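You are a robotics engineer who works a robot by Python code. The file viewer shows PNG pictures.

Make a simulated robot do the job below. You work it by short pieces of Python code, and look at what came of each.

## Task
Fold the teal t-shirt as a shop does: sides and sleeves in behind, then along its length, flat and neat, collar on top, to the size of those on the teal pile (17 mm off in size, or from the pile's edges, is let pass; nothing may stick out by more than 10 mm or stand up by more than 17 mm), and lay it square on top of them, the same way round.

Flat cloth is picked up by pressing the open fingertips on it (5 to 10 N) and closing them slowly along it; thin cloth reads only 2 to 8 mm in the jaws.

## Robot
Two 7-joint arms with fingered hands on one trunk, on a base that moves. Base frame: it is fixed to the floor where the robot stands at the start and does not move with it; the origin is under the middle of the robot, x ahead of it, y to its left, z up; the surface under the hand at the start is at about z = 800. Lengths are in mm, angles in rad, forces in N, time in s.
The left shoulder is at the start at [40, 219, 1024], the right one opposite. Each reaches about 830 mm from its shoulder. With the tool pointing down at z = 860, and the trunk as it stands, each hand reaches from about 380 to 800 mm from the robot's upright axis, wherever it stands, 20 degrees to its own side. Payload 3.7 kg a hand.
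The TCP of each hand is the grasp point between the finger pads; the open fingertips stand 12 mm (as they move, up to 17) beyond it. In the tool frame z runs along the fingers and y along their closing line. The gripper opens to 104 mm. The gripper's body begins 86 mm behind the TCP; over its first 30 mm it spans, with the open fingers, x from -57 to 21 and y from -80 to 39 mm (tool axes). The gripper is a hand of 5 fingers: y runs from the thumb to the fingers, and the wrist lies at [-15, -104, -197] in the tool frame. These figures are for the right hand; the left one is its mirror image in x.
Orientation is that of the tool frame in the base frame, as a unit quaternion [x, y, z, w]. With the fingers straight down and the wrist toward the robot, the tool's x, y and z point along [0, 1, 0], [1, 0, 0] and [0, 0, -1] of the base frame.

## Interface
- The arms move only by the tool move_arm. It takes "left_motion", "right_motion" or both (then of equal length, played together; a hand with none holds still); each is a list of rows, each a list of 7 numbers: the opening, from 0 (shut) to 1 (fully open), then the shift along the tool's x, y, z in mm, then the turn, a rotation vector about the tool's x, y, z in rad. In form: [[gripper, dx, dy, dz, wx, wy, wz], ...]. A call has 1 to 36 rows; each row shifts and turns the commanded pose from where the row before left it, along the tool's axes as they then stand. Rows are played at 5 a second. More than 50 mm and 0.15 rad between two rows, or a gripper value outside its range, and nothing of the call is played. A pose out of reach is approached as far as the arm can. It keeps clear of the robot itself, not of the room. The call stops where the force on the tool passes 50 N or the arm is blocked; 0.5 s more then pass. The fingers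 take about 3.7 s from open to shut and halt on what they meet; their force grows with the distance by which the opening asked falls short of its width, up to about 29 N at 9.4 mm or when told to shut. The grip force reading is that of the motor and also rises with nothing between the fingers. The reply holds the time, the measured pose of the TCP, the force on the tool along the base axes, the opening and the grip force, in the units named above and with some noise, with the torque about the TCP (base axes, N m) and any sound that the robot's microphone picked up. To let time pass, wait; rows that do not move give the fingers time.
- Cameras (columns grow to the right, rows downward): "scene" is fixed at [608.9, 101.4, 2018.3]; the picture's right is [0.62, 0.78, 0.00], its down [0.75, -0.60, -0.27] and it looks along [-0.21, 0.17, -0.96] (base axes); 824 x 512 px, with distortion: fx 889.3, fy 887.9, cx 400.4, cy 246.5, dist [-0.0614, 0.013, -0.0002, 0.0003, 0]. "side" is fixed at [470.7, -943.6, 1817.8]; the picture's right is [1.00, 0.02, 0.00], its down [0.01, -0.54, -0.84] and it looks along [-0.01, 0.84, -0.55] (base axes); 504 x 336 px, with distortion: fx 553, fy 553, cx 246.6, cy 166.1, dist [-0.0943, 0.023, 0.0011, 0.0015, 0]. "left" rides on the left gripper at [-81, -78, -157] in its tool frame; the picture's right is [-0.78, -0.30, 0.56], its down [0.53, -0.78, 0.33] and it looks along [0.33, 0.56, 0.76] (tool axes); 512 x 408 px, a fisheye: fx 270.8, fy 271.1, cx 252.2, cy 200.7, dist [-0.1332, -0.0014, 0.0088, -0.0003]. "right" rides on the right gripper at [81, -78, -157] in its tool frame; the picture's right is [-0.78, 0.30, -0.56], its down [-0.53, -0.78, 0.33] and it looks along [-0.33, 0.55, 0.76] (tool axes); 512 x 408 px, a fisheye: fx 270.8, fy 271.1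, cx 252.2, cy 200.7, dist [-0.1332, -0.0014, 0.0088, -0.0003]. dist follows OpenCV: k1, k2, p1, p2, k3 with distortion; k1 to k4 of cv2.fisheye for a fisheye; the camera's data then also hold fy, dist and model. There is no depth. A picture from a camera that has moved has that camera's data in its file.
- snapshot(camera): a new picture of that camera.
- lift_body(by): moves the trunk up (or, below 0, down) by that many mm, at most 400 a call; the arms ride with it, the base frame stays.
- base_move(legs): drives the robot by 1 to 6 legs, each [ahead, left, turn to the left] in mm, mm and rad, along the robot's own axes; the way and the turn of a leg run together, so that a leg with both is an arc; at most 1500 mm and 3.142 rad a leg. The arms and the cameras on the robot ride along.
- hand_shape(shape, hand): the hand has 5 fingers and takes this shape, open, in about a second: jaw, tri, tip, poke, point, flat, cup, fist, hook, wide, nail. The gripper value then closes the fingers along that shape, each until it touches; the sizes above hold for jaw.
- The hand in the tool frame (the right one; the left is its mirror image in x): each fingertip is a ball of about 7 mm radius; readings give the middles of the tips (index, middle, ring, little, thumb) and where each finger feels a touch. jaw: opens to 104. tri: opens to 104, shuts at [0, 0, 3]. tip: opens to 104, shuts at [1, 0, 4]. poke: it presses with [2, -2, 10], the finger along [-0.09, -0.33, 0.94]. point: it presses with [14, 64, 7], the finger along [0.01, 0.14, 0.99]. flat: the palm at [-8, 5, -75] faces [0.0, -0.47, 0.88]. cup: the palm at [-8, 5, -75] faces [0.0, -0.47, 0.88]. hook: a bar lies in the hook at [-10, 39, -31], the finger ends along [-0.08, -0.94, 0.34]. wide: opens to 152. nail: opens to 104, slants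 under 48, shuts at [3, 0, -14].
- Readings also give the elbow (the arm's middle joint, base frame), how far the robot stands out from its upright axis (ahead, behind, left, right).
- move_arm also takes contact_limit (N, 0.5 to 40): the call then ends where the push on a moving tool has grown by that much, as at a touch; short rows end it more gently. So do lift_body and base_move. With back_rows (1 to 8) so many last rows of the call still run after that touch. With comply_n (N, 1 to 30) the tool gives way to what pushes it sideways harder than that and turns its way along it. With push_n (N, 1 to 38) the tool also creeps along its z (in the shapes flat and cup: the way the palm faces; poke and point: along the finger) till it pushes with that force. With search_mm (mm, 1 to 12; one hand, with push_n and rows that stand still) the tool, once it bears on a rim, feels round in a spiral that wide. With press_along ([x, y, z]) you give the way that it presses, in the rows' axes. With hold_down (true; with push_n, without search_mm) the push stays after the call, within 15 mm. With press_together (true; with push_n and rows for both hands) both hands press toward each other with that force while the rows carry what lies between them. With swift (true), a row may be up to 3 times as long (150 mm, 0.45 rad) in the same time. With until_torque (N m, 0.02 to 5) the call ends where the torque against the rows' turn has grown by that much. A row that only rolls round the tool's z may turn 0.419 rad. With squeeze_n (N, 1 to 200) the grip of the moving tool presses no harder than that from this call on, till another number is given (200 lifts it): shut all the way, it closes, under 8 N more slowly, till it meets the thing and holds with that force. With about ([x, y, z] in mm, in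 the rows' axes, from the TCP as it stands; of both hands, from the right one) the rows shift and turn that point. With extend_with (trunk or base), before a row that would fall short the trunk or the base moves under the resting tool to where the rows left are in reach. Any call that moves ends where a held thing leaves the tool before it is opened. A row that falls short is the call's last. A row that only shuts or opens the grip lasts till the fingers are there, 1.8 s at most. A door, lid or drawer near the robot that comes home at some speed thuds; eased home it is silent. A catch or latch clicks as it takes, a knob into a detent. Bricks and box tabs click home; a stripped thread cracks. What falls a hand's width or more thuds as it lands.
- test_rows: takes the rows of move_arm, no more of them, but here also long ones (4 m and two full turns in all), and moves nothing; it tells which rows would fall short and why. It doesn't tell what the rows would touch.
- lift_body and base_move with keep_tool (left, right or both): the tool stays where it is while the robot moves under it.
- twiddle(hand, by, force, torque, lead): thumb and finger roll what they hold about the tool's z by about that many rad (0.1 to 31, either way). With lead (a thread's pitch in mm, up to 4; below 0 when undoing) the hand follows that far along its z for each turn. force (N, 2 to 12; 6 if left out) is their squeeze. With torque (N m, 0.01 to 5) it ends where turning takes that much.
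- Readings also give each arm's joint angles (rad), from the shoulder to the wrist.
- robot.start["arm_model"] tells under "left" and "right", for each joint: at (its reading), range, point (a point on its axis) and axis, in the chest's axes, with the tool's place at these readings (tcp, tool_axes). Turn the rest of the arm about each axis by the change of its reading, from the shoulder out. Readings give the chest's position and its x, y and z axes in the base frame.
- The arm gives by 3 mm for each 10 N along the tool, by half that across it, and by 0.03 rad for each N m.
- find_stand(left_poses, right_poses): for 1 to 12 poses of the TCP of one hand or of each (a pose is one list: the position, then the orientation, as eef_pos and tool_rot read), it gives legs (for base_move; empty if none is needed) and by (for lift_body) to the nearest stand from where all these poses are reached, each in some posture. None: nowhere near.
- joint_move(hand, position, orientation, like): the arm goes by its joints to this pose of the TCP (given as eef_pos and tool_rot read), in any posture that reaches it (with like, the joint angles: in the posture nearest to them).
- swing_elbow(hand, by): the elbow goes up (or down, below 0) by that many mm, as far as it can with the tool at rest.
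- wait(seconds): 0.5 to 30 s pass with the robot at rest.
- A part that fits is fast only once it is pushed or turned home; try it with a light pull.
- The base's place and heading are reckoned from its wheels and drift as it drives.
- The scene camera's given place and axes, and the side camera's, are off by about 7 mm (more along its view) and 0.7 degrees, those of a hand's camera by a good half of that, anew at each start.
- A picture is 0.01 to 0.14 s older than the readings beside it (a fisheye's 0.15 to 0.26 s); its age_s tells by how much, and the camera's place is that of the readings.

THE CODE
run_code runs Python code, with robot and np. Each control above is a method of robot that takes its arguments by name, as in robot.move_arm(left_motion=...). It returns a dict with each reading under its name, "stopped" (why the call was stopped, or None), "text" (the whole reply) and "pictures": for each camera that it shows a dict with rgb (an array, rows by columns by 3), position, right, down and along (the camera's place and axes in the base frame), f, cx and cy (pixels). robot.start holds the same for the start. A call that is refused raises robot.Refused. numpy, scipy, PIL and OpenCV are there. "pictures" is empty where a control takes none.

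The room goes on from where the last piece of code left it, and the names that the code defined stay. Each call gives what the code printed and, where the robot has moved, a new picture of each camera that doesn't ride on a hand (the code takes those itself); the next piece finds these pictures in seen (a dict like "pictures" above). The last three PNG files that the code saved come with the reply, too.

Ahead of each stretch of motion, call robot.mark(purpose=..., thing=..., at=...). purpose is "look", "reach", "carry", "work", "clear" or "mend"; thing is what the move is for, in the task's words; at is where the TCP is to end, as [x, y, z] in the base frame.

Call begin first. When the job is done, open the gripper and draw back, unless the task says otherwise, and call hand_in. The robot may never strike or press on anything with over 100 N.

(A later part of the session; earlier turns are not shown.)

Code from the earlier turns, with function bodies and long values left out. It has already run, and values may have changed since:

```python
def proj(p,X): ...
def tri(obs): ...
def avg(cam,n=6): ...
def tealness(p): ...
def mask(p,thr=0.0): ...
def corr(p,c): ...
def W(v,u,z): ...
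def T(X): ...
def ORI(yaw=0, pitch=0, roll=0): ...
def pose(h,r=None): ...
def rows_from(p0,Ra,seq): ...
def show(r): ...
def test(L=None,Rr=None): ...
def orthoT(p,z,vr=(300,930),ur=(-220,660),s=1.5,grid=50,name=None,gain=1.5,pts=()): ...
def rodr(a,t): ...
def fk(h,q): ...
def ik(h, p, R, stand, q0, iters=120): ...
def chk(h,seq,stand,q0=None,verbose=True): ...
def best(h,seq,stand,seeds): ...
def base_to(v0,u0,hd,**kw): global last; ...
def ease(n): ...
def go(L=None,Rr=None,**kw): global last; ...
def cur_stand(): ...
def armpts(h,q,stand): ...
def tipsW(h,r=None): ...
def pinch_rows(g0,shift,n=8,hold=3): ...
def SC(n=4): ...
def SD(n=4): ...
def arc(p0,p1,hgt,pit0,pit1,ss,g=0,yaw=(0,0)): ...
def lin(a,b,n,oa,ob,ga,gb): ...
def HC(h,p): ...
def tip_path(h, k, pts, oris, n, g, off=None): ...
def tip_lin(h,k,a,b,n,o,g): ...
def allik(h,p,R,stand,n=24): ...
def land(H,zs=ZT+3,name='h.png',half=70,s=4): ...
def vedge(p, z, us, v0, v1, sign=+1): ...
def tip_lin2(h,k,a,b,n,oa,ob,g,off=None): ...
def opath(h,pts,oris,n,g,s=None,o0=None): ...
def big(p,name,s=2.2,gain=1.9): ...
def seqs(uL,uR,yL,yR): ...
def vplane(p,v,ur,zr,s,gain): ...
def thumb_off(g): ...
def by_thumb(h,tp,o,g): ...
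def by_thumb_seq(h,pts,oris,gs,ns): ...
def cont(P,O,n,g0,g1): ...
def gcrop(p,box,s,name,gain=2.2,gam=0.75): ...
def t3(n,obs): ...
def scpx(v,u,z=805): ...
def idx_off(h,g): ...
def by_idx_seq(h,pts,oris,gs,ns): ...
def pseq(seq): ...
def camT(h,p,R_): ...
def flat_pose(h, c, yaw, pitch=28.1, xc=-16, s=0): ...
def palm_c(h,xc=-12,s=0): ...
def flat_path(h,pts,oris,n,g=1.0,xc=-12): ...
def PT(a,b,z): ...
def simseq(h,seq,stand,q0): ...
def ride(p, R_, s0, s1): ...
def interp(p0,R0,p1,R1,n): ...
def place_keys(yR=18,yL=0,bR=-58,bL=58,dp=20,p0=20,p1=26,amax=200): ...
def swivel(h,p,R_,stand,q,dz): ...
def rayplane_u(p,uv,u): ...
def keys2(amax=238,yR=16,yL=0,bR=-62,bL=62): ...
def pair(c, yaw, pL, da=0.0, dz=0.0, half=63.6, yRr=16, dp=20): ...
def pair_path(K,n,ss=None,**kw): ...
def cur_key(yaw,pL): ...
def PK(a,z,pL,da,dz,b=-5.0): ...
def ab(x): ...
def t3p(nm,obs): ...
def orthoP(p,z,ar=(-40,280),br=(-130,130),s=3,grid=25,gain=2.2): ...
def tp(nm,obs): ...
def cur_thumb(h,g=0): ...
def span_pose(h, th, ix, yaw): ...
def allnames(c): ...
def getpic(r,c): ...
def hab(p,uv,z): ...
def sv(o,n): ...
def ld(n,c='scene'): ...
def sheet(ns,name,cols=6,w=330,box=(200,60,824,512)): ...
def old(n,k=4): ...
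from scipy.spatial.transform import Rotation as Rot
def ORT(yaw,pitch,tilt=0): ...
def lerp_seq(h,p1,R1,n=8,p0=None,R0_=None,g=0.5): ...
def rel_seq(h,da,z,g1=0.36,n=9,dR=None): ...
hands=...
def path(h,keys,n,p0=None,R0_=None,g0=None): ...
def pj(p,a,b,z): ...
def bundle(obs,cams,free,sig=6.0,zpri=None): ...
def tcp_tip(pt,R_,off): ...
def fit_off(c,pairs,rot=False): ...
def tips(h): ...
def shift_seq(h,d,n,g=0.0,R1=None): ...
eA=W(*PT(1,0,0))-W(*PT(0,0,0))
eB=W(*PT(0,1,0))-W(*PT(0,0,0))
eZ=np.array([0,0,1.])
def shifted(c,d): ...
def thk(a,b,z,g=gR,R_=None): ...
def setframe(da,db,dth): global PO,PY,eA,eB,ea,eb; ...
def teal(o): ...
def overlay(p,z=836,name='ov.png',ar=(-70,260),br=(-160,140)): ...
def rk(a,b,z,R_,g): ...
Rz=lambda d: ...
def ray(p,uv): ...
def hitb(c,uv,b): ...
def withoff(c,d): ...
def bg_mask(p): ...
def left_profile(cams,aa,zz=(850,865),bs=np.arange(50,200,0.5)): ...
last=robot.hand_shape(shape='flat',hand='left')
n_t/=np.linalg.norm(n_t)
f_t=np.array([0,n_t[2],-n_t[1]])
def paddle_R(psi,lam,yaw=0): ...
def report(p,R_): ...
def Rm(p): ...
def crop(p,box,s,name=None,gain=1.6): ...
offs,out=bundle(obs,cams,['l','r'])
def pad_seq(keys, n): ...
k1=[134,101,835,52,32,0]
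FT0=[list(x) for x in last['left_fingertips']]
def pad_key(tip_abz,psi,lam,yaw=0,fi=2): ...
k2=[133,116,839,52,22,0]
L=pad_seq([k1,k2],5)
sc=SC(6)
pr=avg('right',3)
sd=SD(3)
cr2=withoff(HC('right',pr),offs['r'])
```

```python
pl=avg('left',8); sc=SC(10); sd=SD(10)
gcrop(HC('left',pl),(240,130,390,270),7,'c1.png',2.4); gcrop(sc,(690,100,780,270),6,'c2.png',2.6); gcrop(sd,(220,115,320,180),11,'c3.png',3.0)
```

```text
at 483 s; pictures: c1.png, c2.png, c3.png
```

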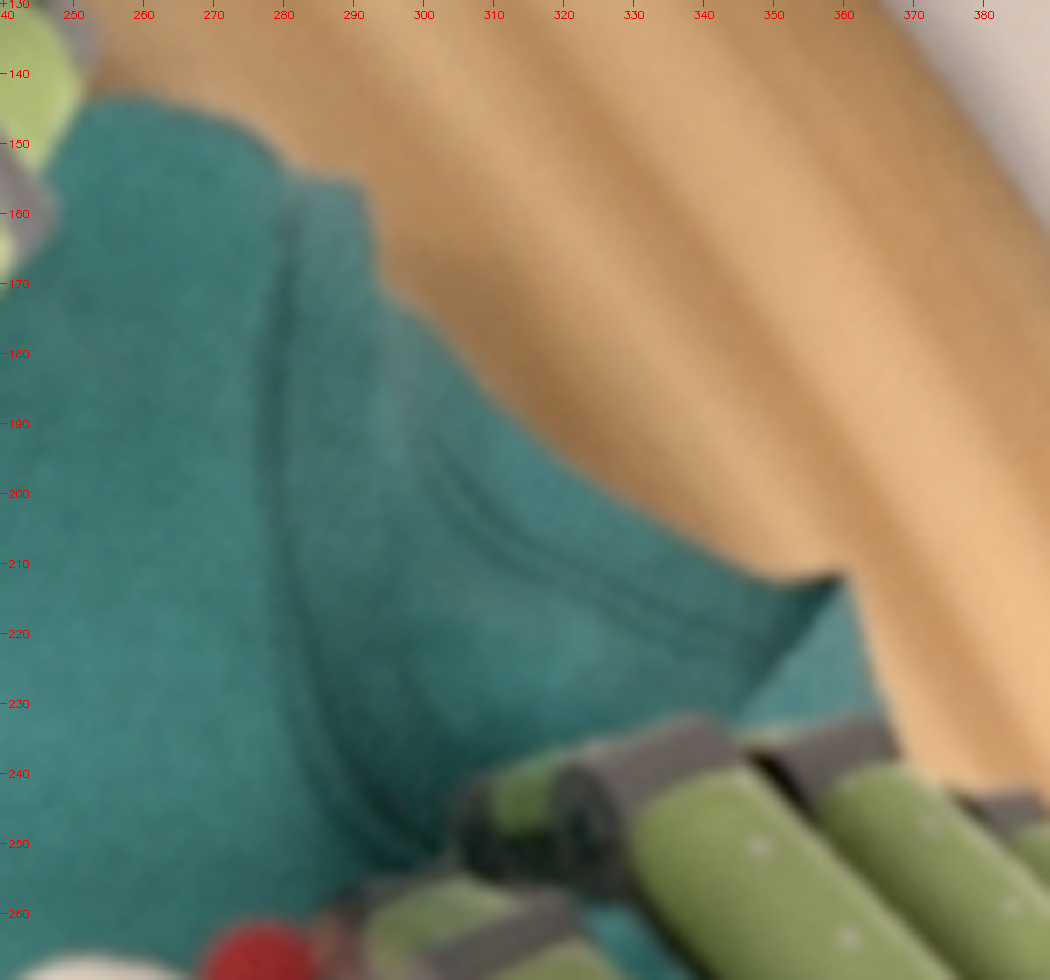

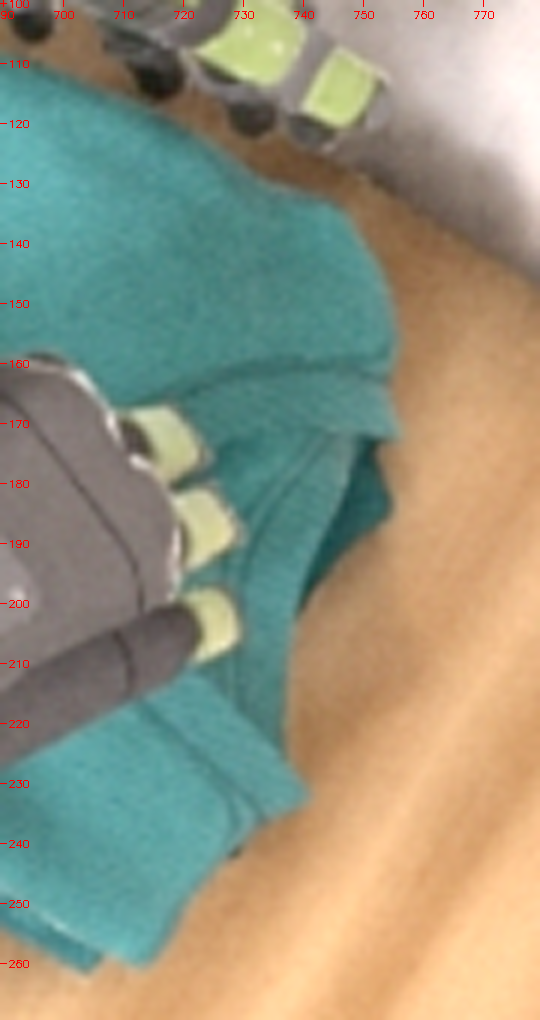

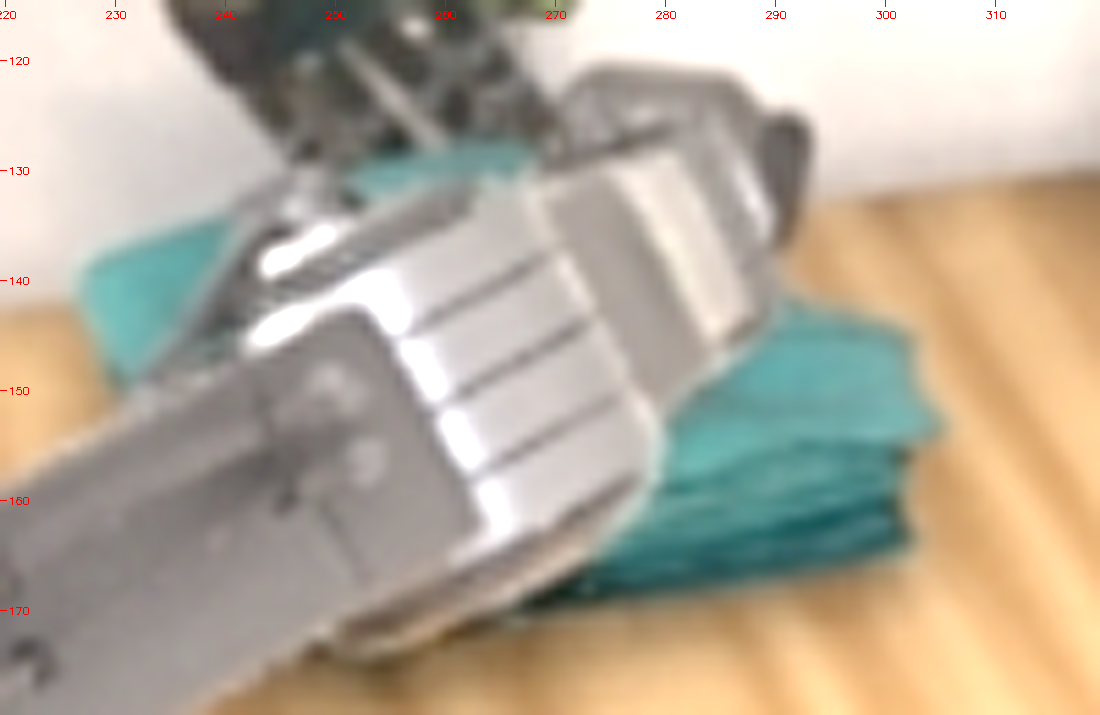

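```python
cl2=withoff(HC('left',pl),offs['l'])
def tri(name,o):
    import io,contextlib
    with contextlib.redirect_stdout(io.StringIO()): X=np.array(tp(name,o),float)
    print(name,ab(T(X)),[np.round(np.array(proj(c,X)).reshape(-1)-np.array(uv),1) for c,uv in o]); return ab(T(X))
tri('neckL',[(sc,(756.2,172.5)),(cl2,(291.5,156))])
tri('neckR',[(sc,(741.3,233)),(cl2,(360.5,211))])
tri('collarL outer',[(sc,(754.5,161.5)),(cl2,(281,154))])
tri('shR',[(sc,(713.5,260.8)),(sd,(305.5,153.5))])
tri('pile shR',[(sc,(704.5,261.8)),(sd,(302.5,164))])
for z in (840,850,860): print(z,hab(sc,(747,134.5),z),hab(sc,(734,130),z),hab(sc,(713.5,260.8),z))
```

```text
neckL [212.5  51.6 844.1] [array([ 0.5, -0. ]), array([-0.1,  0.6])]
neckR [221.6 -41.8 842.1] [array([0.3, 0. ]), array([-0.1,  0.3])]
collarL outer [202.3  60.9 853.9] [array([-0. ,  0.1]), array([ 0. , -0.1])]
shR [197.1 -98.9 849.4] [array([0.1, 0.2]), array([-0.1, -0. ])]
pile shR [196.4 -86.7 800.9] [array([ 0., -0.]), array([0., 0.])]
840 [182.7 103.4 840. ] [163.3 102.1 840. ] [199.  -95.1 840. ]
850 [180.6  97.8 850. ] [161.3  96.6 850. ] [196.7 -99.  850. ]
860 [178.5  92.3 860. ] [159.4  91.1 860. ] [ 194.5 -102.8  860. ]
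at 483 s; pictures: none, as the robot has not moved
```

```python
FTR=[[-x,y,z] for x,y,z in FT0]
def padR_R(psi,lam,yaw=0):
    A=Rz(yaw).apply(eA); B=-Rz(yaw).apply(eB)
    up=np.cos(np.radians(lam))*eZ-np.sin(np.radians(lam))*B
    f=np.cos(np.radians(psi))*A-np.sin(np.radians(psi))*up
    n=-np.cos(np.radians(lam))*B-np.sin(np.radians(lam))*eZ
    M=np.column_stack([np.cross(f,n),f,n])@np.column_stack([[1,0,0],f_t,n_t]).T
    return Rot.from_matrix(M)
def padR_key(tip_abz,psi,lam,yaw=0,fi=2):
    R_=padR_R(psi,lam,yaw); t=np.array(FTR[fi],float)
    return W(*PT(*tip_abz))-R_.apply(t),R_
for psi,lam,yaw in [(52,20,0),(52,10,5),(45,15,5),(52,15,10),(40,15,5)]:
    p_,R_=padR_key((175,-94,845),psi,lam,yaw)
    print(psi,lam,yaw,'wrist',ab(T(p_+R_.apply([-15,-104,-197]))),'cam',ab(T(p_+R_.apply([81,-78,-157]))),[np.round(ab(T(p_+R_.apply(t)))) for t in FTR])
    p0,Rr0=pose('right')[:2]
    dv=(Rr0.inv()*R_).as_rotvec(); print('turn',np.degrees(np.linalg.norm(dv)))
    seq=[(p0+(p_-p0)*s+np.array([0,0,60*np.sin(np.pi*s)]),Rr0*Rot.from_rotvec(dv*s),0.12) for s in np.linspace(0,1,21)[1:]]
    test(None,seq)
```

```text
52 20 0 wrist [  29.4  -76.1 1067.9] cam [ 130.8  -45.5 1084.6] [array([208., -85., 873.]), array([199., -93., 852.]), array([175., -94., 845.]), array([141., -93., 852.]), array([204., -68., 924.])]
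turn 123.0235619486806
right hand would fall short: row 16, 17, 18, 19, 20 (row 16: joint 2 at its end (1 is at the shoulder); short by 5.0 mm and 0.087 rad; no clear posture reaches the last pose from here; it does with the base 100.0 mm ahead and 0.0 to the left; with extend_with the robot looks for a place from which the rows are in reach)
right fingertips at the last pose, as now bent (base frame): [[570.0, 686.0, 892.0], [561.0, 676.0, 882.0], [552.0, 665.0, 875.0], [545.0, 647.0, 873.0], [545.0, 692.0, 903.0]]
52 10 5 wrist [  31.8 -127.7 1067.6] cam [ 130.4  -91.8 1089.4] [array([208., -88., 874.]), array([199., -92., 852.]), array([175., -94., 845.]), array([142., -97., 852.]), array([203., -80., 928.])]
turn 123.48920988632806
every row is in reach
right fingertips at the last pose, as now bent (base frame): [[569.0, 674.0, 906.0], [560.0, 665.0, 895.0], [551.0, 653.0, 887.0], [546.0, 635.0, 883.0], [545.0, 675.0, 919.0]]
45 15 5 wrist [   5.5 -115.5 1049.9] cam [  99.7  -75.  1081. ] [array([204., -84., 877.]), array([198., -91., 855.]), array([175., -94., 845.]), array([141., -98., 848.]), array([192., -73., 929.])]
turn 116.42763123551467
every row is in reach
right fingertips at the last pose, as now bent (base frame): [[559.0, 673.0, 898.0], [552.0, 664.0, 886.0], [544.0, 652.0, 877.0], [540.0, 634.0, 872.0], [533.0, 674.0, 907.0]]
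52 15 10 wrist [  31.9 -120.9 1068.6] cam [ 126.7  -74.7 1087.9] [array([206., -82., 874.]), array([199., -90., 852.]), array([175., -94., 845.]), array([142., -99., 852.]), array([200., -71., 926.])]
turn 117.68321539287038
every row is in reach
right fingertips at the last pose, as now bent (base frame): [[561.0, 674.0, 899.0], [553.0, 663.0, 888.0], [546.0, 650.0, 881.0], [542.0, 632.0, 878.0], [536.0, 674.0, 911.0]]
40 15 5 wrist [ -10.6 -121.  1034.8] cam [  79.8  -78.6 1074. ] [array([200., -84., 880.]), array([197., -91., 857.]), array([175., -94., 845.]), array([141., -98., 845.]), array([184., -73., 930.])]
turn 113.03523500484012
every row is in reach
right fingertips at the last pose, as now bent (base frame): [[555.0, 669.0, 896.0], [548.0, 660.0, 883.0], [542.0, 649.0, 873.0], [538.0, 631.0, 868.0], [528.0, 669.0, 904.0]]
at 483 s; pictures: scene, side
```

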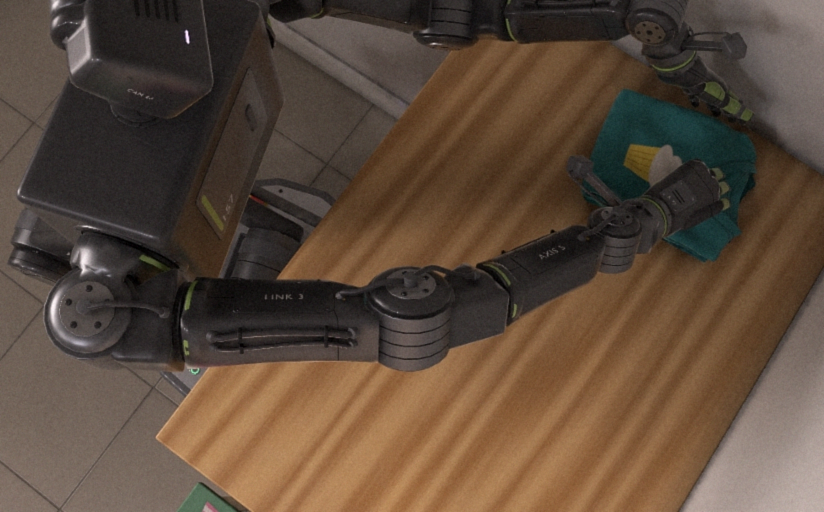

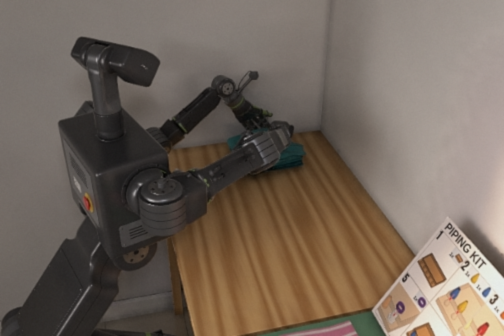

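```python
p0,Rr0=pose('right')[:2]
pP,RP=padR_key((175,-120,875),45,15,5)
dv=(Rr0.inv()*RP).as_rotvec(); Rh=Rr0*Rot.from_rotvec(dv*0.5); Rq=Rr0*Rot.from_rotvec(dv*0.06)
q=ab(T(p0)); print(q,ab(T(pP)))
Rr=path('right',[(PT(q[0]-1,q[1]-3,q[2]+28),Rq,0.12),(PT(125,-75,940),Rh,0.6)],12)
JT=[[6,59,3],[-11,59,4],[-28,60,0],[-43,57,-19],[0,-60,2]]
for p_,R_,g in Rr[::2]+[Rr[-1]]:
    print(np.round(ab(T(p_))),round(g,2),'min jaw',min((p_+R_.apply(t))[2] for t in JT).round(),'min flat',min((p_+R_.apply(t))[2] for t in FTR).round())
test(None,Rr)
```

```text
[132.6 -26.7 865.1] [138.2 -40.  931.8]
[132. -28. 880.] 0.12 min jaw 852.0 min flat 942.0
[131. -33. 902.] 0.17 min jaw 874.0 min flat 958.0
[129. -40. 918.] 0.27 min jaw 892.0 min flat 963.0
[128. -50. 930.] 0.38 min jaw 908.0 min flat 963.0
[126. -61. 937.] 0.49 min jaw 919.0 min flat 958.0
[125. -71. 940.] 0.57 min jaw 927.0 min flat 950.0
[125. -75. 940.] 0.6 min jaw 929.0 min flat 946.0
every row is in reach
right fingertips at the last pose, as now bent (base frame): [[570.0, 621.0, 943.0], [578.0, 611.0, 932.0], [587.0, 598.0, 926.0], [598.0, 582.0, 926.0], [549.0, 604.0, 935.0]]
at 483 s; pictures: scene, side
```

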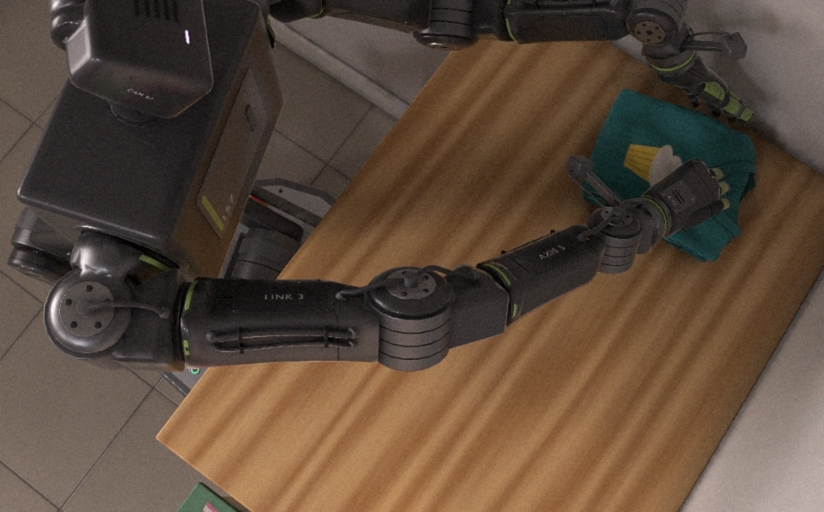

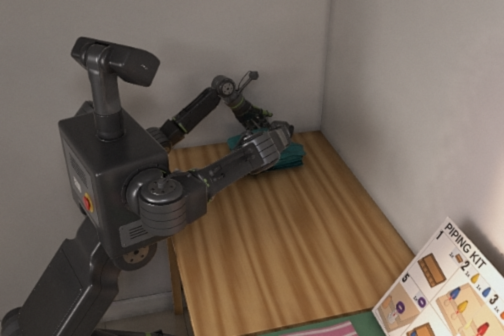

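```python
Rr=path('right',[(PT(q[0]-1,q[1]-2,q[2]+28),Rq,0.12),(PT(130,-55,936),Rh,0.6)],12)
p_,R_=Rr[-1][:2]; print([np.round(ab(T(p_+R_.apply(t)))) for t in FTR])
k3=[160,114,846,54,24,0]
L=pad_seq([k2,k3],12); report(*L[-1][:2])
robot.mark(purpose='reach',thing='shoulders of the teal t-shirt',at=[float(x) for x in pP])
go(L,Rr)
last=robot.hand_shape(shape='flat',hand='right'); show(last)
print(tips('left')); print(tips('right')); print(last['right_fingertips'])
sc=SC(6); pl=avg('left',3); pr=avg('right',3); sd=SD(3)
overlay(sc,852); hands('h.png')
```

```text
[array([220., -60., 978.]), array([234., -72., 962.]), array([227., -92., 949.]), array([ 206., -119.,  942.]), array([ 175.,  -52., 1007.])]
index    [193.5  97.3 870.2] u+r 617
middle   [182.4 104.  850.2] u+r 621
ring     [159.7 106.3 845.4] u+r 619
little   [127.9 106.1 854. ] u+r 613
thumb    [193.3  80.7 923.3] u+r 600
cam      [ 124.2   48.4 1082.9] u+r 578
wrist    [  22.    78.6 1071.6] u+r 606
knuckles [138.6 104.1 920.4] u+r 619
knL      [101.9 109.8 907.4] u+r 618
knI      [156.4  98.8 932.2] u+r 617
back     [ 88.6  82.5 986.1] u+r 604
left vuz [710.8 525.2 892.8] F [0.7, 0.0, -0.7] open 95.9 grip 0.0 elbow [325. 474. 953.] q [0.888, 0.349, -0.168, 1.211, 0.529, -1.506, 1.239]
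right vuz [711.8 447.4 934.9] F [0.5, 0.6, -0.3] open 63.8 grip 0.0 elbow [ 544.   17. 1157.] q [1.698, -0.075, -2.037, 1.093, 0.817, -0.531, 2.145]
t 486.4 stopped None base [129.1, 115.9, 0.596] chest [126.6, 121.4, 1125.6]
left vuz [710.8 525.  892.7] F [0.9, 0.0, -0.4] open 95.9 grip 0.0 elbow [325. 474. 953.] q [0.888, 0.349, -0.168, 1.211, 0.529, -1.506, 1.239]
right vuz [711.9 446.6 935.8] F [0.3, 0.3, -0.1] open 95.9 grip 0.0 elbow [ 544.   16. 1158.] q [1.7, -0.073, -2.037, 1.096, 0.815, -0.532, 2.147]
t 487.3 stopped None base [129.1, 115.9, 0.596] chest [126.7, 121.2, 1125.6]
[[194.7 103.9 872.7]
 [184.5 113.4 852.6]
 [161.5 115.3 848. ]
 [127.4 111.9 854.8]
 [192.2  83.7 921.1]]
[[ 216.8  -57.   973.4]
 [ 228.1  -69.   956.8]
 [ 222.7  -89.3  946.3]
 [ 204.9 -116.6  939.8]
 [ 171.5  -48.1 1007.7]]
[[11.1, 92.2, -19.7], [-9.8, 100.2, -13.1], [-31.4, 92.6, -18.3], [-54.5, 73.3, -32.5], [44.8, 53.6, -45.8]]
at 487 s; pictures: scene, side, ov.png, h.png
```

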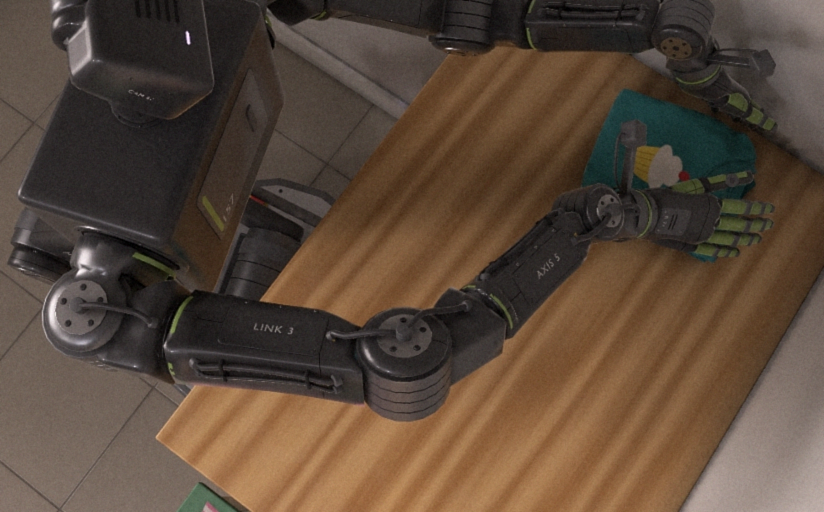

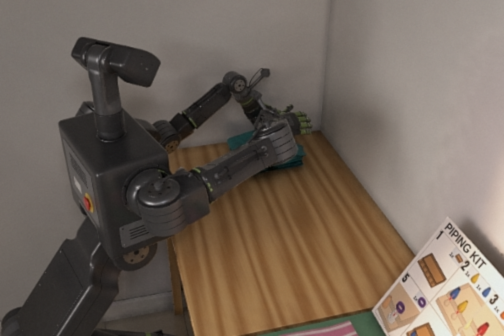

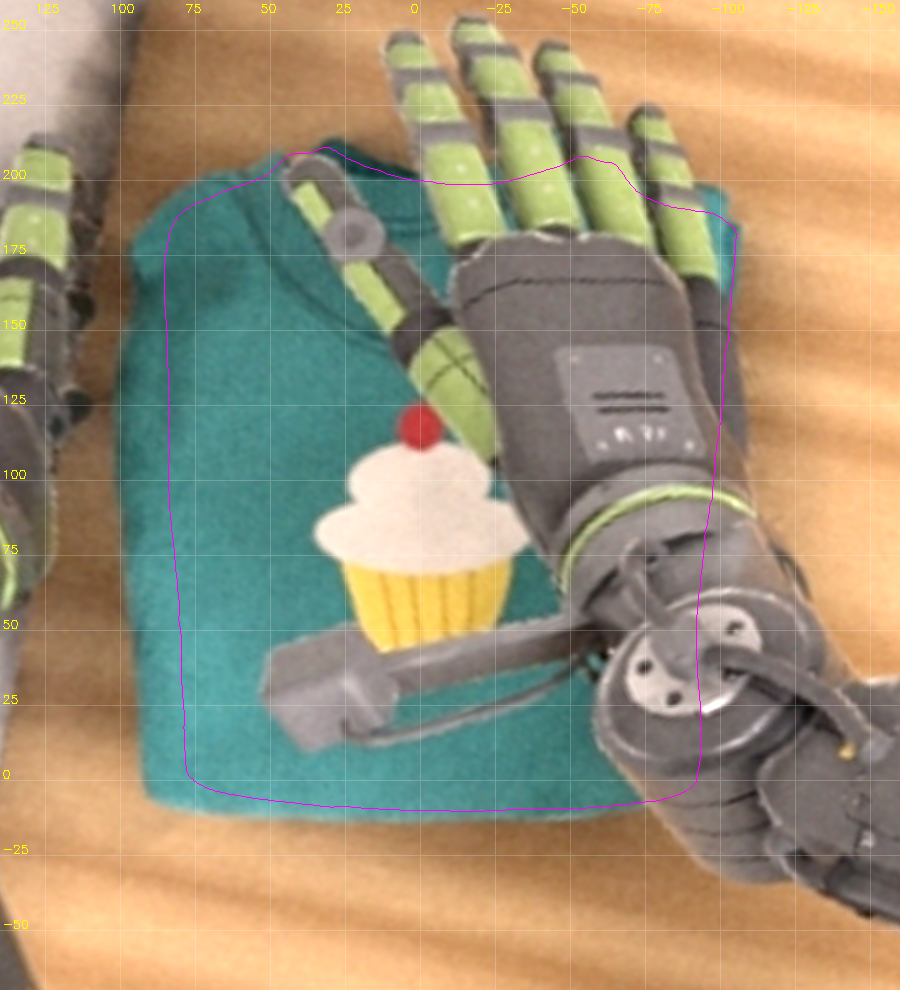

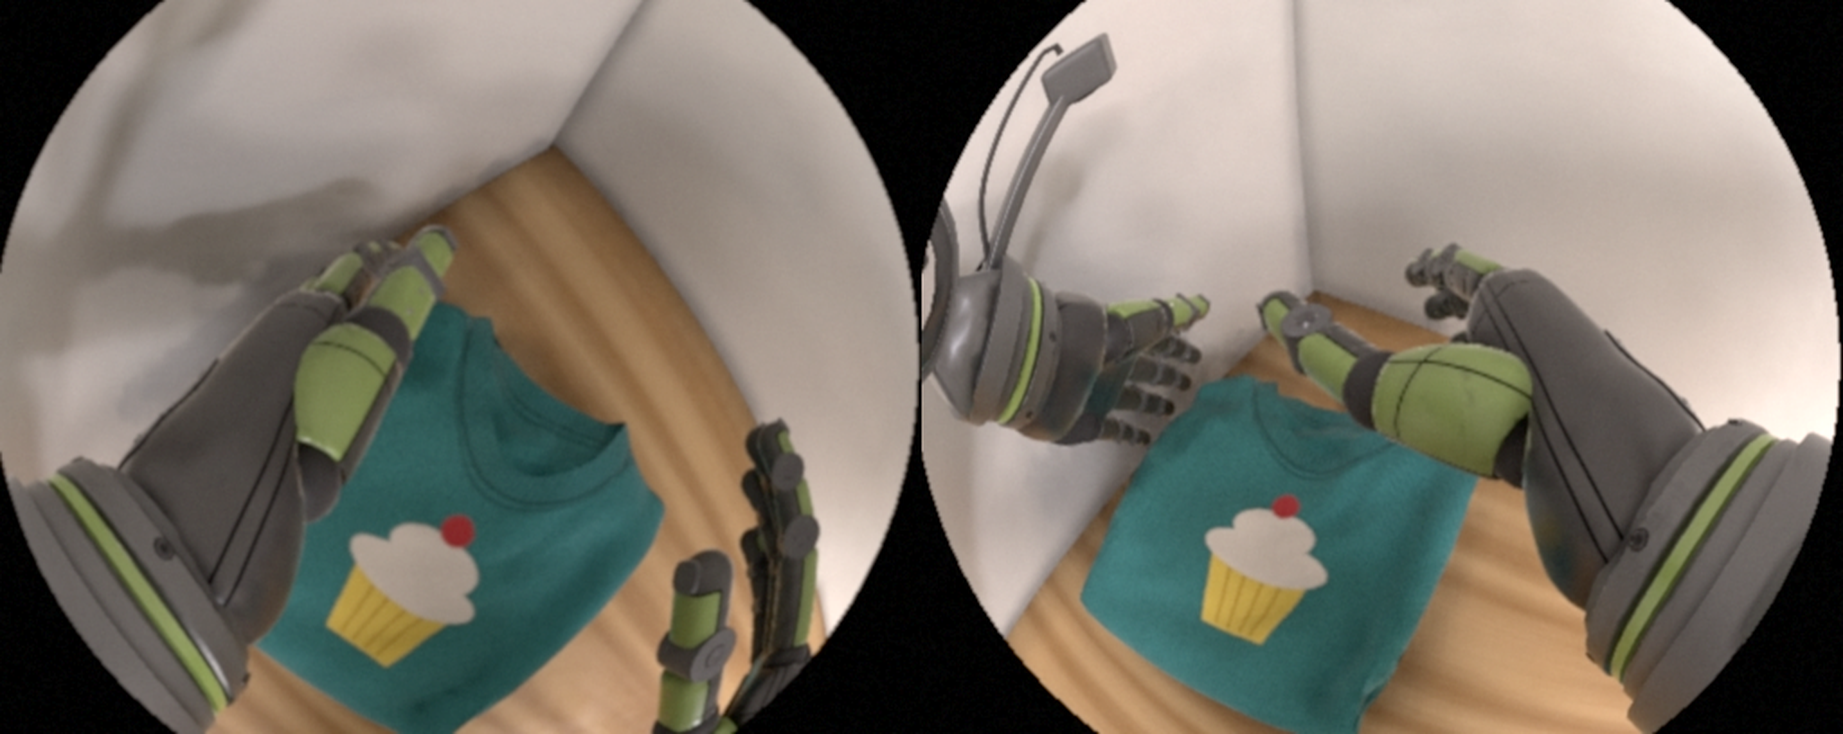

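```python
pl=avg('left',6); pr=avg('right',6); sc=SC(8); sd=SD(6)
cl=HC('left',pl); cr=HC('right',pr)
gcrop(cl,(170,160,380,400),5,'c1.png',2.0); gcrop(cr,(80,200,320,408),5,'c2.png',1.8); gcrop(sc,(600,80,770,220),7,'c3.png',2.2)
```

```text
at 487 s; pictures: c1.png, c2.png, c3.png
```

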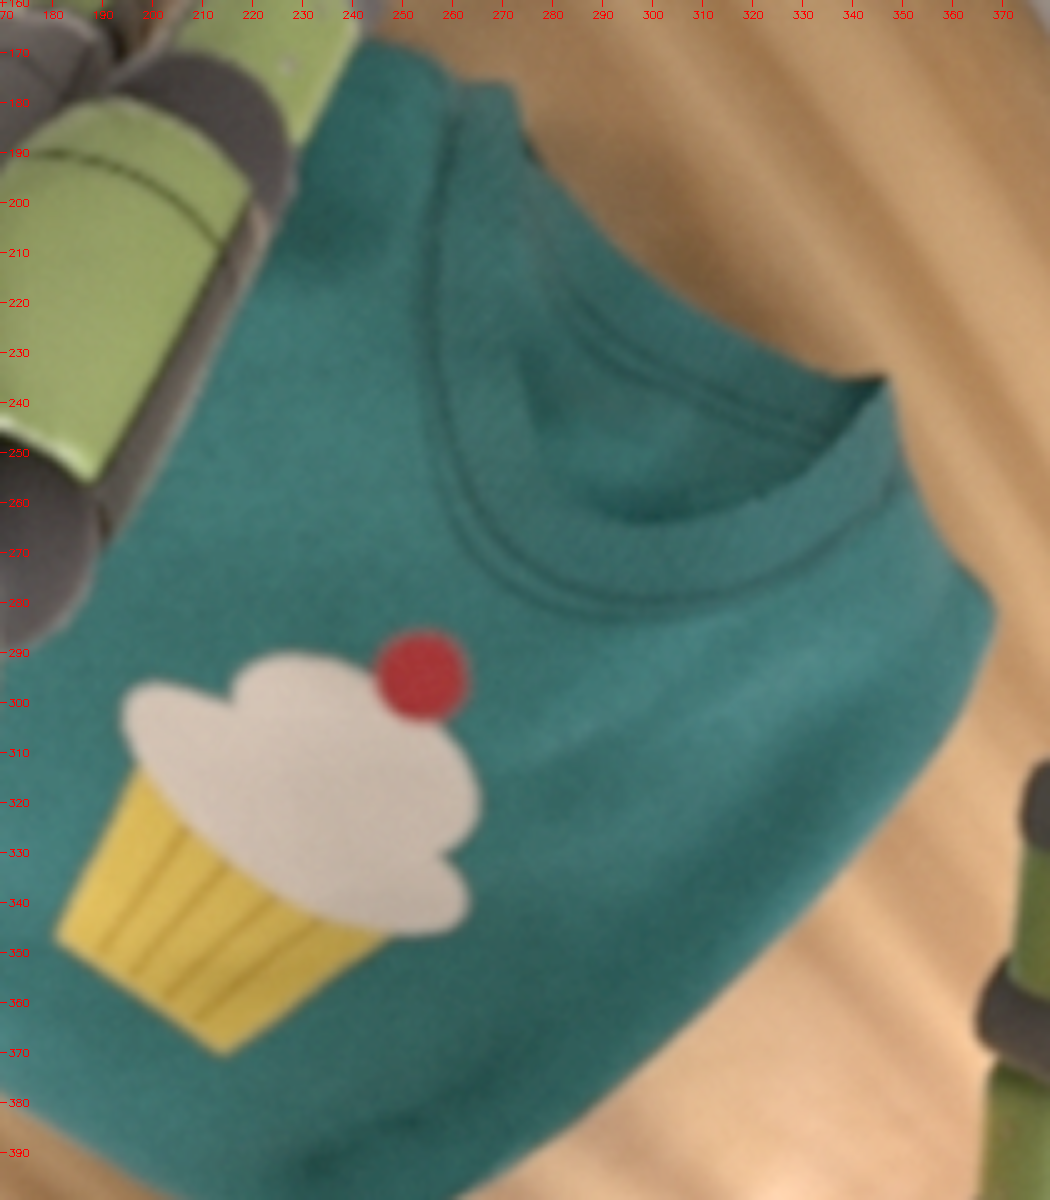

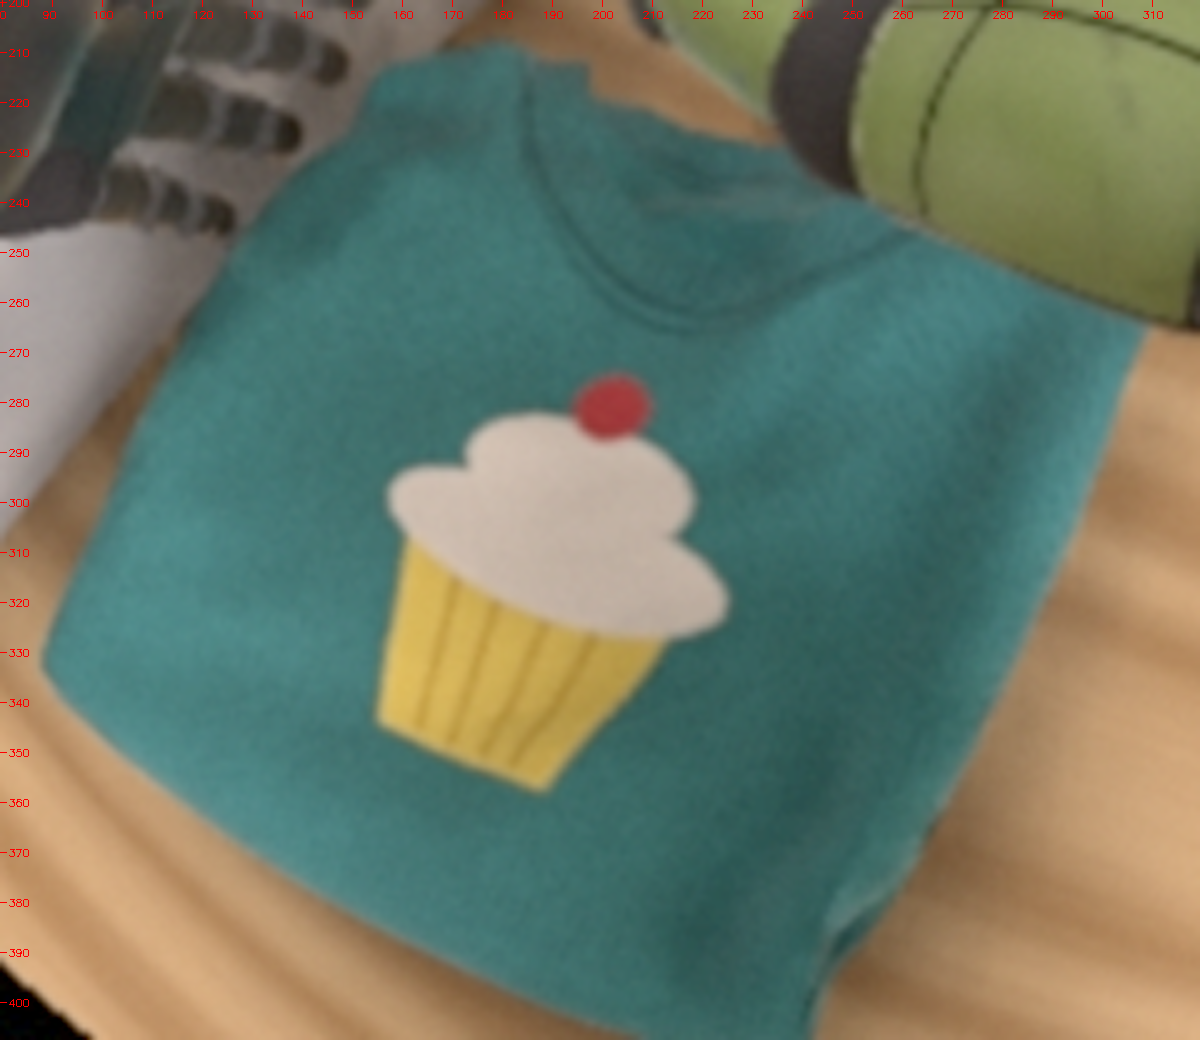

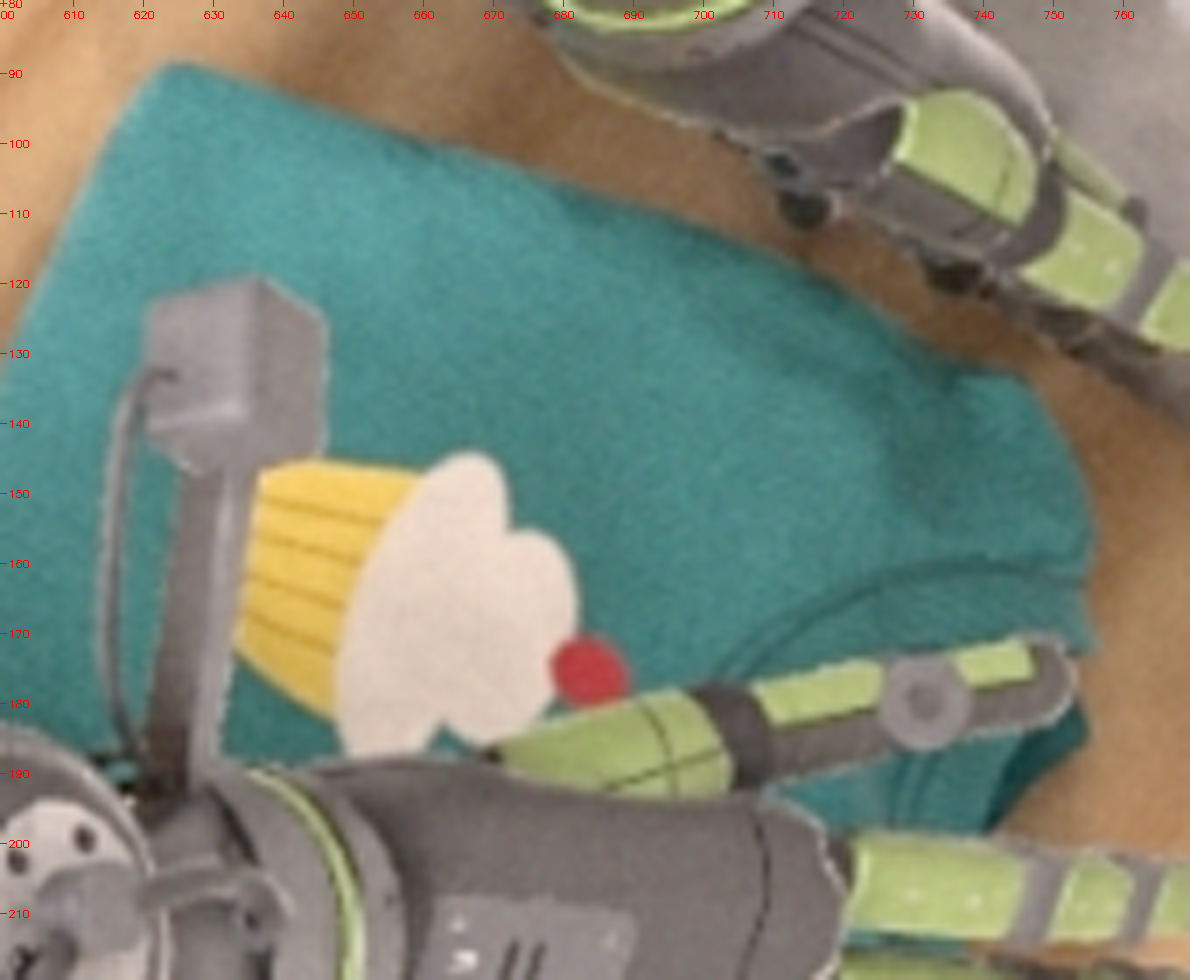

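```python
obs={'cupBL':[('r',(154.5,343.8)),('l',(180.0,346.8))],
 'cupBR':[('r',(188.0,358.3)),('l',(214.0,370.8))],
 'cupTL':[('sc',(659.8,147.2)),('r',(161.0,307.3)),('l',(197.0,312.2))],
 'cupTR':[('sc',(647.6,182.6)),('r',(213.0,327.3)),('l',(248.5,346.2))],
 'notchL':[('sc',(672.2,155.8)),('r',(173.0,293.2)),('l',(215.8,300.3))],
 'notchR':[('sc',(662.3,182.5)),('r',(213.8,307.2)),('l',(257.5,330.6))],
 'cherry':[('sc',(683.7,175.4)),('r',(202.0,281.0)),('l',(254.0,294.7))],
 'neckL':[('sc',(756.3,172.7)),('r',(197.3,212.2)),('l',(272.0,176.3))],
 'shL':[('sc',(746.0,133.5)),('r',(155.0,214.5))]}
cams={'sc':sc,'l':cl,'r':cr}
offs,out=bundle(obs,cams,['l','r'])
cl2=withoff(cl,offs['l']); cr2=withoff(cr,offs['r'])
print(ab(T(np.array(cr2['position']))),ab(T(np.array(cl2['position']))))
left_profile({'sc':sc,'r':cr2},[0,20,40,60,80,100,120,140,160,175],zz=(850,865))
def side_profile(cams,aa,zz=(850,865),sg=-1):
    from scipy.ndimage import map_coordinates
    bs=sg*np.arange(50,200,0.5)
    G={k:bg_mask(c) for k,c in cams.items()}
    for a in aa:
        row=[]
        for k,c in cams.items():
            o=[]
            for z in zz:
                X=np.array([W(*PT(a,b,z)) for b in bs]); uv=np.array(proj(c,X)).reshape(-1,2)
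                g=map_coordinates(G[k],[uv[:,1],uv[:,0]],order=1,cval=-50)
                if (g>15).sum()<3: o.append(np.nan); continue
                i=np.where(g>15)[0][-1]; hi=np.median(g[max(0,i-20):max(1,i-8)]); lo=np.median(g[min(len(g)-2,i+8):i+24]); thr=(hi+lo)/2
                j=np.where(g[:i+24]>thr)[0]; o.append(bs[j[-1]] if len(j) else np.nan)
            row.append('%s %.1f/%.1f'%(k,o[0],o[1]))
        print(a,'  '.join(row))
side_profile({'l':cl2,'r':cr2},[0,20,40,60,80,100,120,140,160,175,190])
```

```text
l offset abz [-2.1 -0.3  0.1]
r offset abz [-8.9  7.4  2.3]
cupBL [ 31.5  15.4 850. ]
cupBR [ 32.6 -22.7 856.3]
cupTL [ 72.5  25.4 854. ]
cupTR [ 74.6 -31.  853. ]
notchL [ 92.5  20.  855.5]
notchR [ 92.9 -25.1 859.2]
cherry [117.1  -1.8 856.7]
neckL [212.7  51.7 842.2]
shL [177.   93.  859.2]
rms 0.32
[  14.4  -85.3 1095.4] [ 122.6   48.4 1082.1]
0 sc 93/85  r 94/82
20 sc 94/86  r 96/85
40 sc 96/87  r 97/86
60 sc 98/90  r 100/89
80 sc 100/91  r 102/90
100 sc 102/94  r 103/92
120 sc 102/93  r 104/92
140 sc 100/92  r 102/90
160 sc 93/86  r 96/84
175 sc 98/89  r 97/86
0 l -72.5/nan  r -86.0/-83.5
20 l -87.0/-81.0  r -84.0/-84.5
40 l -90.5/-80.5  r -88.5/-88.5
60 l -93.5/-84.0  r -90.5/-90.5
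80 l -95.0/-85.5  r -92.5/-92.5
100 l -97.0/-87.5  r -94.5/-94.5
120 l -100.0/-90.0  r -96.5/-96.5
140 l -101.0/-91.5  r -98.0/-97.5
160 l -101.5/-92.0  r -99.0/-99.0
175 l -101.0/-90.5  r -100.5/nan
190 l -97.0/-84.5  r nan/nan
at 487 s; pictures: none, as the robot has not moved
```

```python
pA,RA=padR_key((166,-132,885),45,15,5); pB,RB=padR_key((166,-123,846),45,15,5)
Rr=path('right',[(T(pA),RA,1.0),(T(pB),RB,1.0)],14,g0=1.0)
for p_,R_,g in Rr: print([list(np.round(ab(T(p_+R_.apply(t))))) for t in FTR[1:4]])
test(None,Rr)
```

```text
[[np.float64(233.0), np.float64(-77.0), np.float64(960.0)], [np.float64(225.0), np.float64(-97.0), np.float64(946.0)], [np.float64(203.0), np.float64(-122.0), np.float64(939.0)]]
[[np.float64(233.0), np.float64(-83.0), np.float64(956.0)], [np.float64(224.0), np.float64(-102.0), np.float64(942.0)], [np.float64(200.0), np.float64(-126.0), np.float64(936.0)]]
[[np.float64(232.0), np.float64(-89.0), np.float64(952.0)], [np.float64(221.0), np.float64(-107.0), np.float64(937.0)], [np.float64(196.0), np.float64(-129.0), np.float64(931.0)]]
[[np.float64(230.0), np.float64(-96.0), np.float64(946.0)], [np.float64(217.0), np.float64(-112.0), np.float64(932.0)], [np.float64(190.0), np.float64(-133.0), np.float64(926.0)]]
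[[np.float64(227.0), np.float64(-102.0), np.float64(940.0)], [np.float64(213.0), np.float64(-117.0), np.float64(926.0)], [np.float64(184.0), np.float64(-136.0), np.float64(920.0)]]
[[np.float64(223.0), np.float64(-109.0), np.float64(933.0)], [np.float64(207.0), np.float64(-122.0), np.float64(919.0)], [np.float64(177.0), np.float64(-138.0), np.float64(915.0)]]
[[np.float64(218.0), np.float64(-114.0), np.float64(925.0)], [np.float64(200.0), np.float64(-126.0), np.float64(912.0)], [np.float64(169.0), np.float64(-140.0), np.float64(909.0)]]
[[np.float64(213.0), np.float64(-120.0), np.float64(918.0)], [np.float64(193.0), np.float64(-129.0), np.float64(905.0)], [np.float64(161.0), np.float64(-140.0), np.float64(903.0)]]
[[np.float64(206.0), np.float64(-124.0), np.float64(910.0)], [np.float64(185.0), np.float64(-131.0), np.float64(898.0)], [np.float64(152.0), np.float64(-140.0), np.float64(898.0)]]
[[np.float64(200.0), np.float64(-126.0), np.float64(904.0)], [np.float64(177.0), np.float64(-132.0), np.float64(893.0)], [np.float64(144.0), np.float64(-138.0), np.float64(894.0)]]
[[np.float64(193.0), np.float64(-128.0), np.float64(898.0)], [np.float64(170.0), np.float64(-132.0), np.float64(887.0)], [np.float64(136.0), np.float64(-137.0), np.float64(890.0)]]
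[[np.float64(189.0), np.float64(-128.0), np.float64(892.0)], [np.float64(166.0), np.float64(-131.0), np.float64(882.0)], [np.float64(132.0), np.float64(-135.0), np.float64(885.0)]]
[[np.float64(189.0), np.float64(-124.0), np.float64(873.0)], [np.float64(166.0), np.float64(-127.0), np.float64(864.0)], [np.float64(132.0), np.float64(-130.0), np.float64(867.0)]]
[[np.float64(189.0), np.float64(-120.0), np.float64(856.0)], [np.float64(166.0), np.float64(-123.0), np.float64(846.0)], [np.float64(132.0), np.float64(-126.0), np.float64(849.0)]]
every row is in reach
right fingertips at the last pose, as now bent (base frame): [[638.0, 612.0, 877.0], [632.0, 604.0, 854.0], [616.0, 591.0, 847.0], [590.0, 570.0, 849.0], [626.0, 615.0, 933.0]]
at 487 s; pictures: scene, side
```

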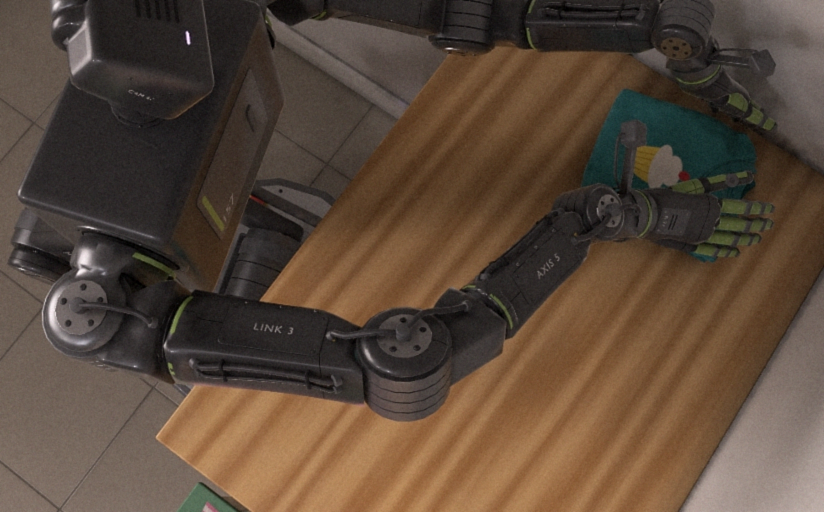

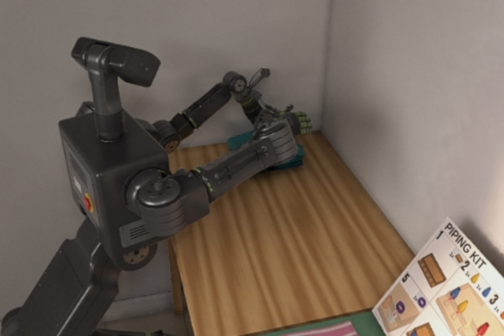

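```python
robot.mark(purpose='reach',thing='right edge of the teal t-shirt',at=[float(x) for x in pB])
go(None,Rr)
print(tips('right')); print(last['right_fingertips'])
sc=SC(6); pl=avg('left',4); pr=avg('right',4); sd=SD(3)
overlay(sc,852); hands('h.png')
cl=HC('left',pl); gcrop(cl,(300,240,450,400),6,'c1.png',2.2)
```

```text
left vuz [710.8 525.1 892.8] F [0.7, -0.2, -0.5] open 95.9 grip 0.0 elbow [325. 474. 953.] q [0.887, 0.349, -0.169, 1.211, 0.529, -1.504, 1.239]
right vuz [709.1 457.9 903. ] F [0.2, 0.7, -0.3] open 0.0 grip 0.1 elbow [ 524.   46. 1074.] q [1.395, -0.176, -1.538, 0.906, 0.799, -0.998, 2.606]
t 491.2 stopped None base [129.1, 115.9, 0.596] chest [126.5, 121.4, 1126.5]
[[ 195.8 -113.7  877.8]
 [ 187.9 -121.6  855.3]
 [ 164.7 -125.2  846.3]
 [ 132.1 -128.3  847.6]
 [ 182.2 -102.4  928.4]]
[[12.1, 96.1, -24.0], [-10.6, 106.1, -20.1], [-33.6, 96.8, -24.1], [-56.0, 76.0, -35.9], [40.0, 56.1, -46.3]]
at 491 s; pictures: scene, side, ov.png, h.png, c1.png
```

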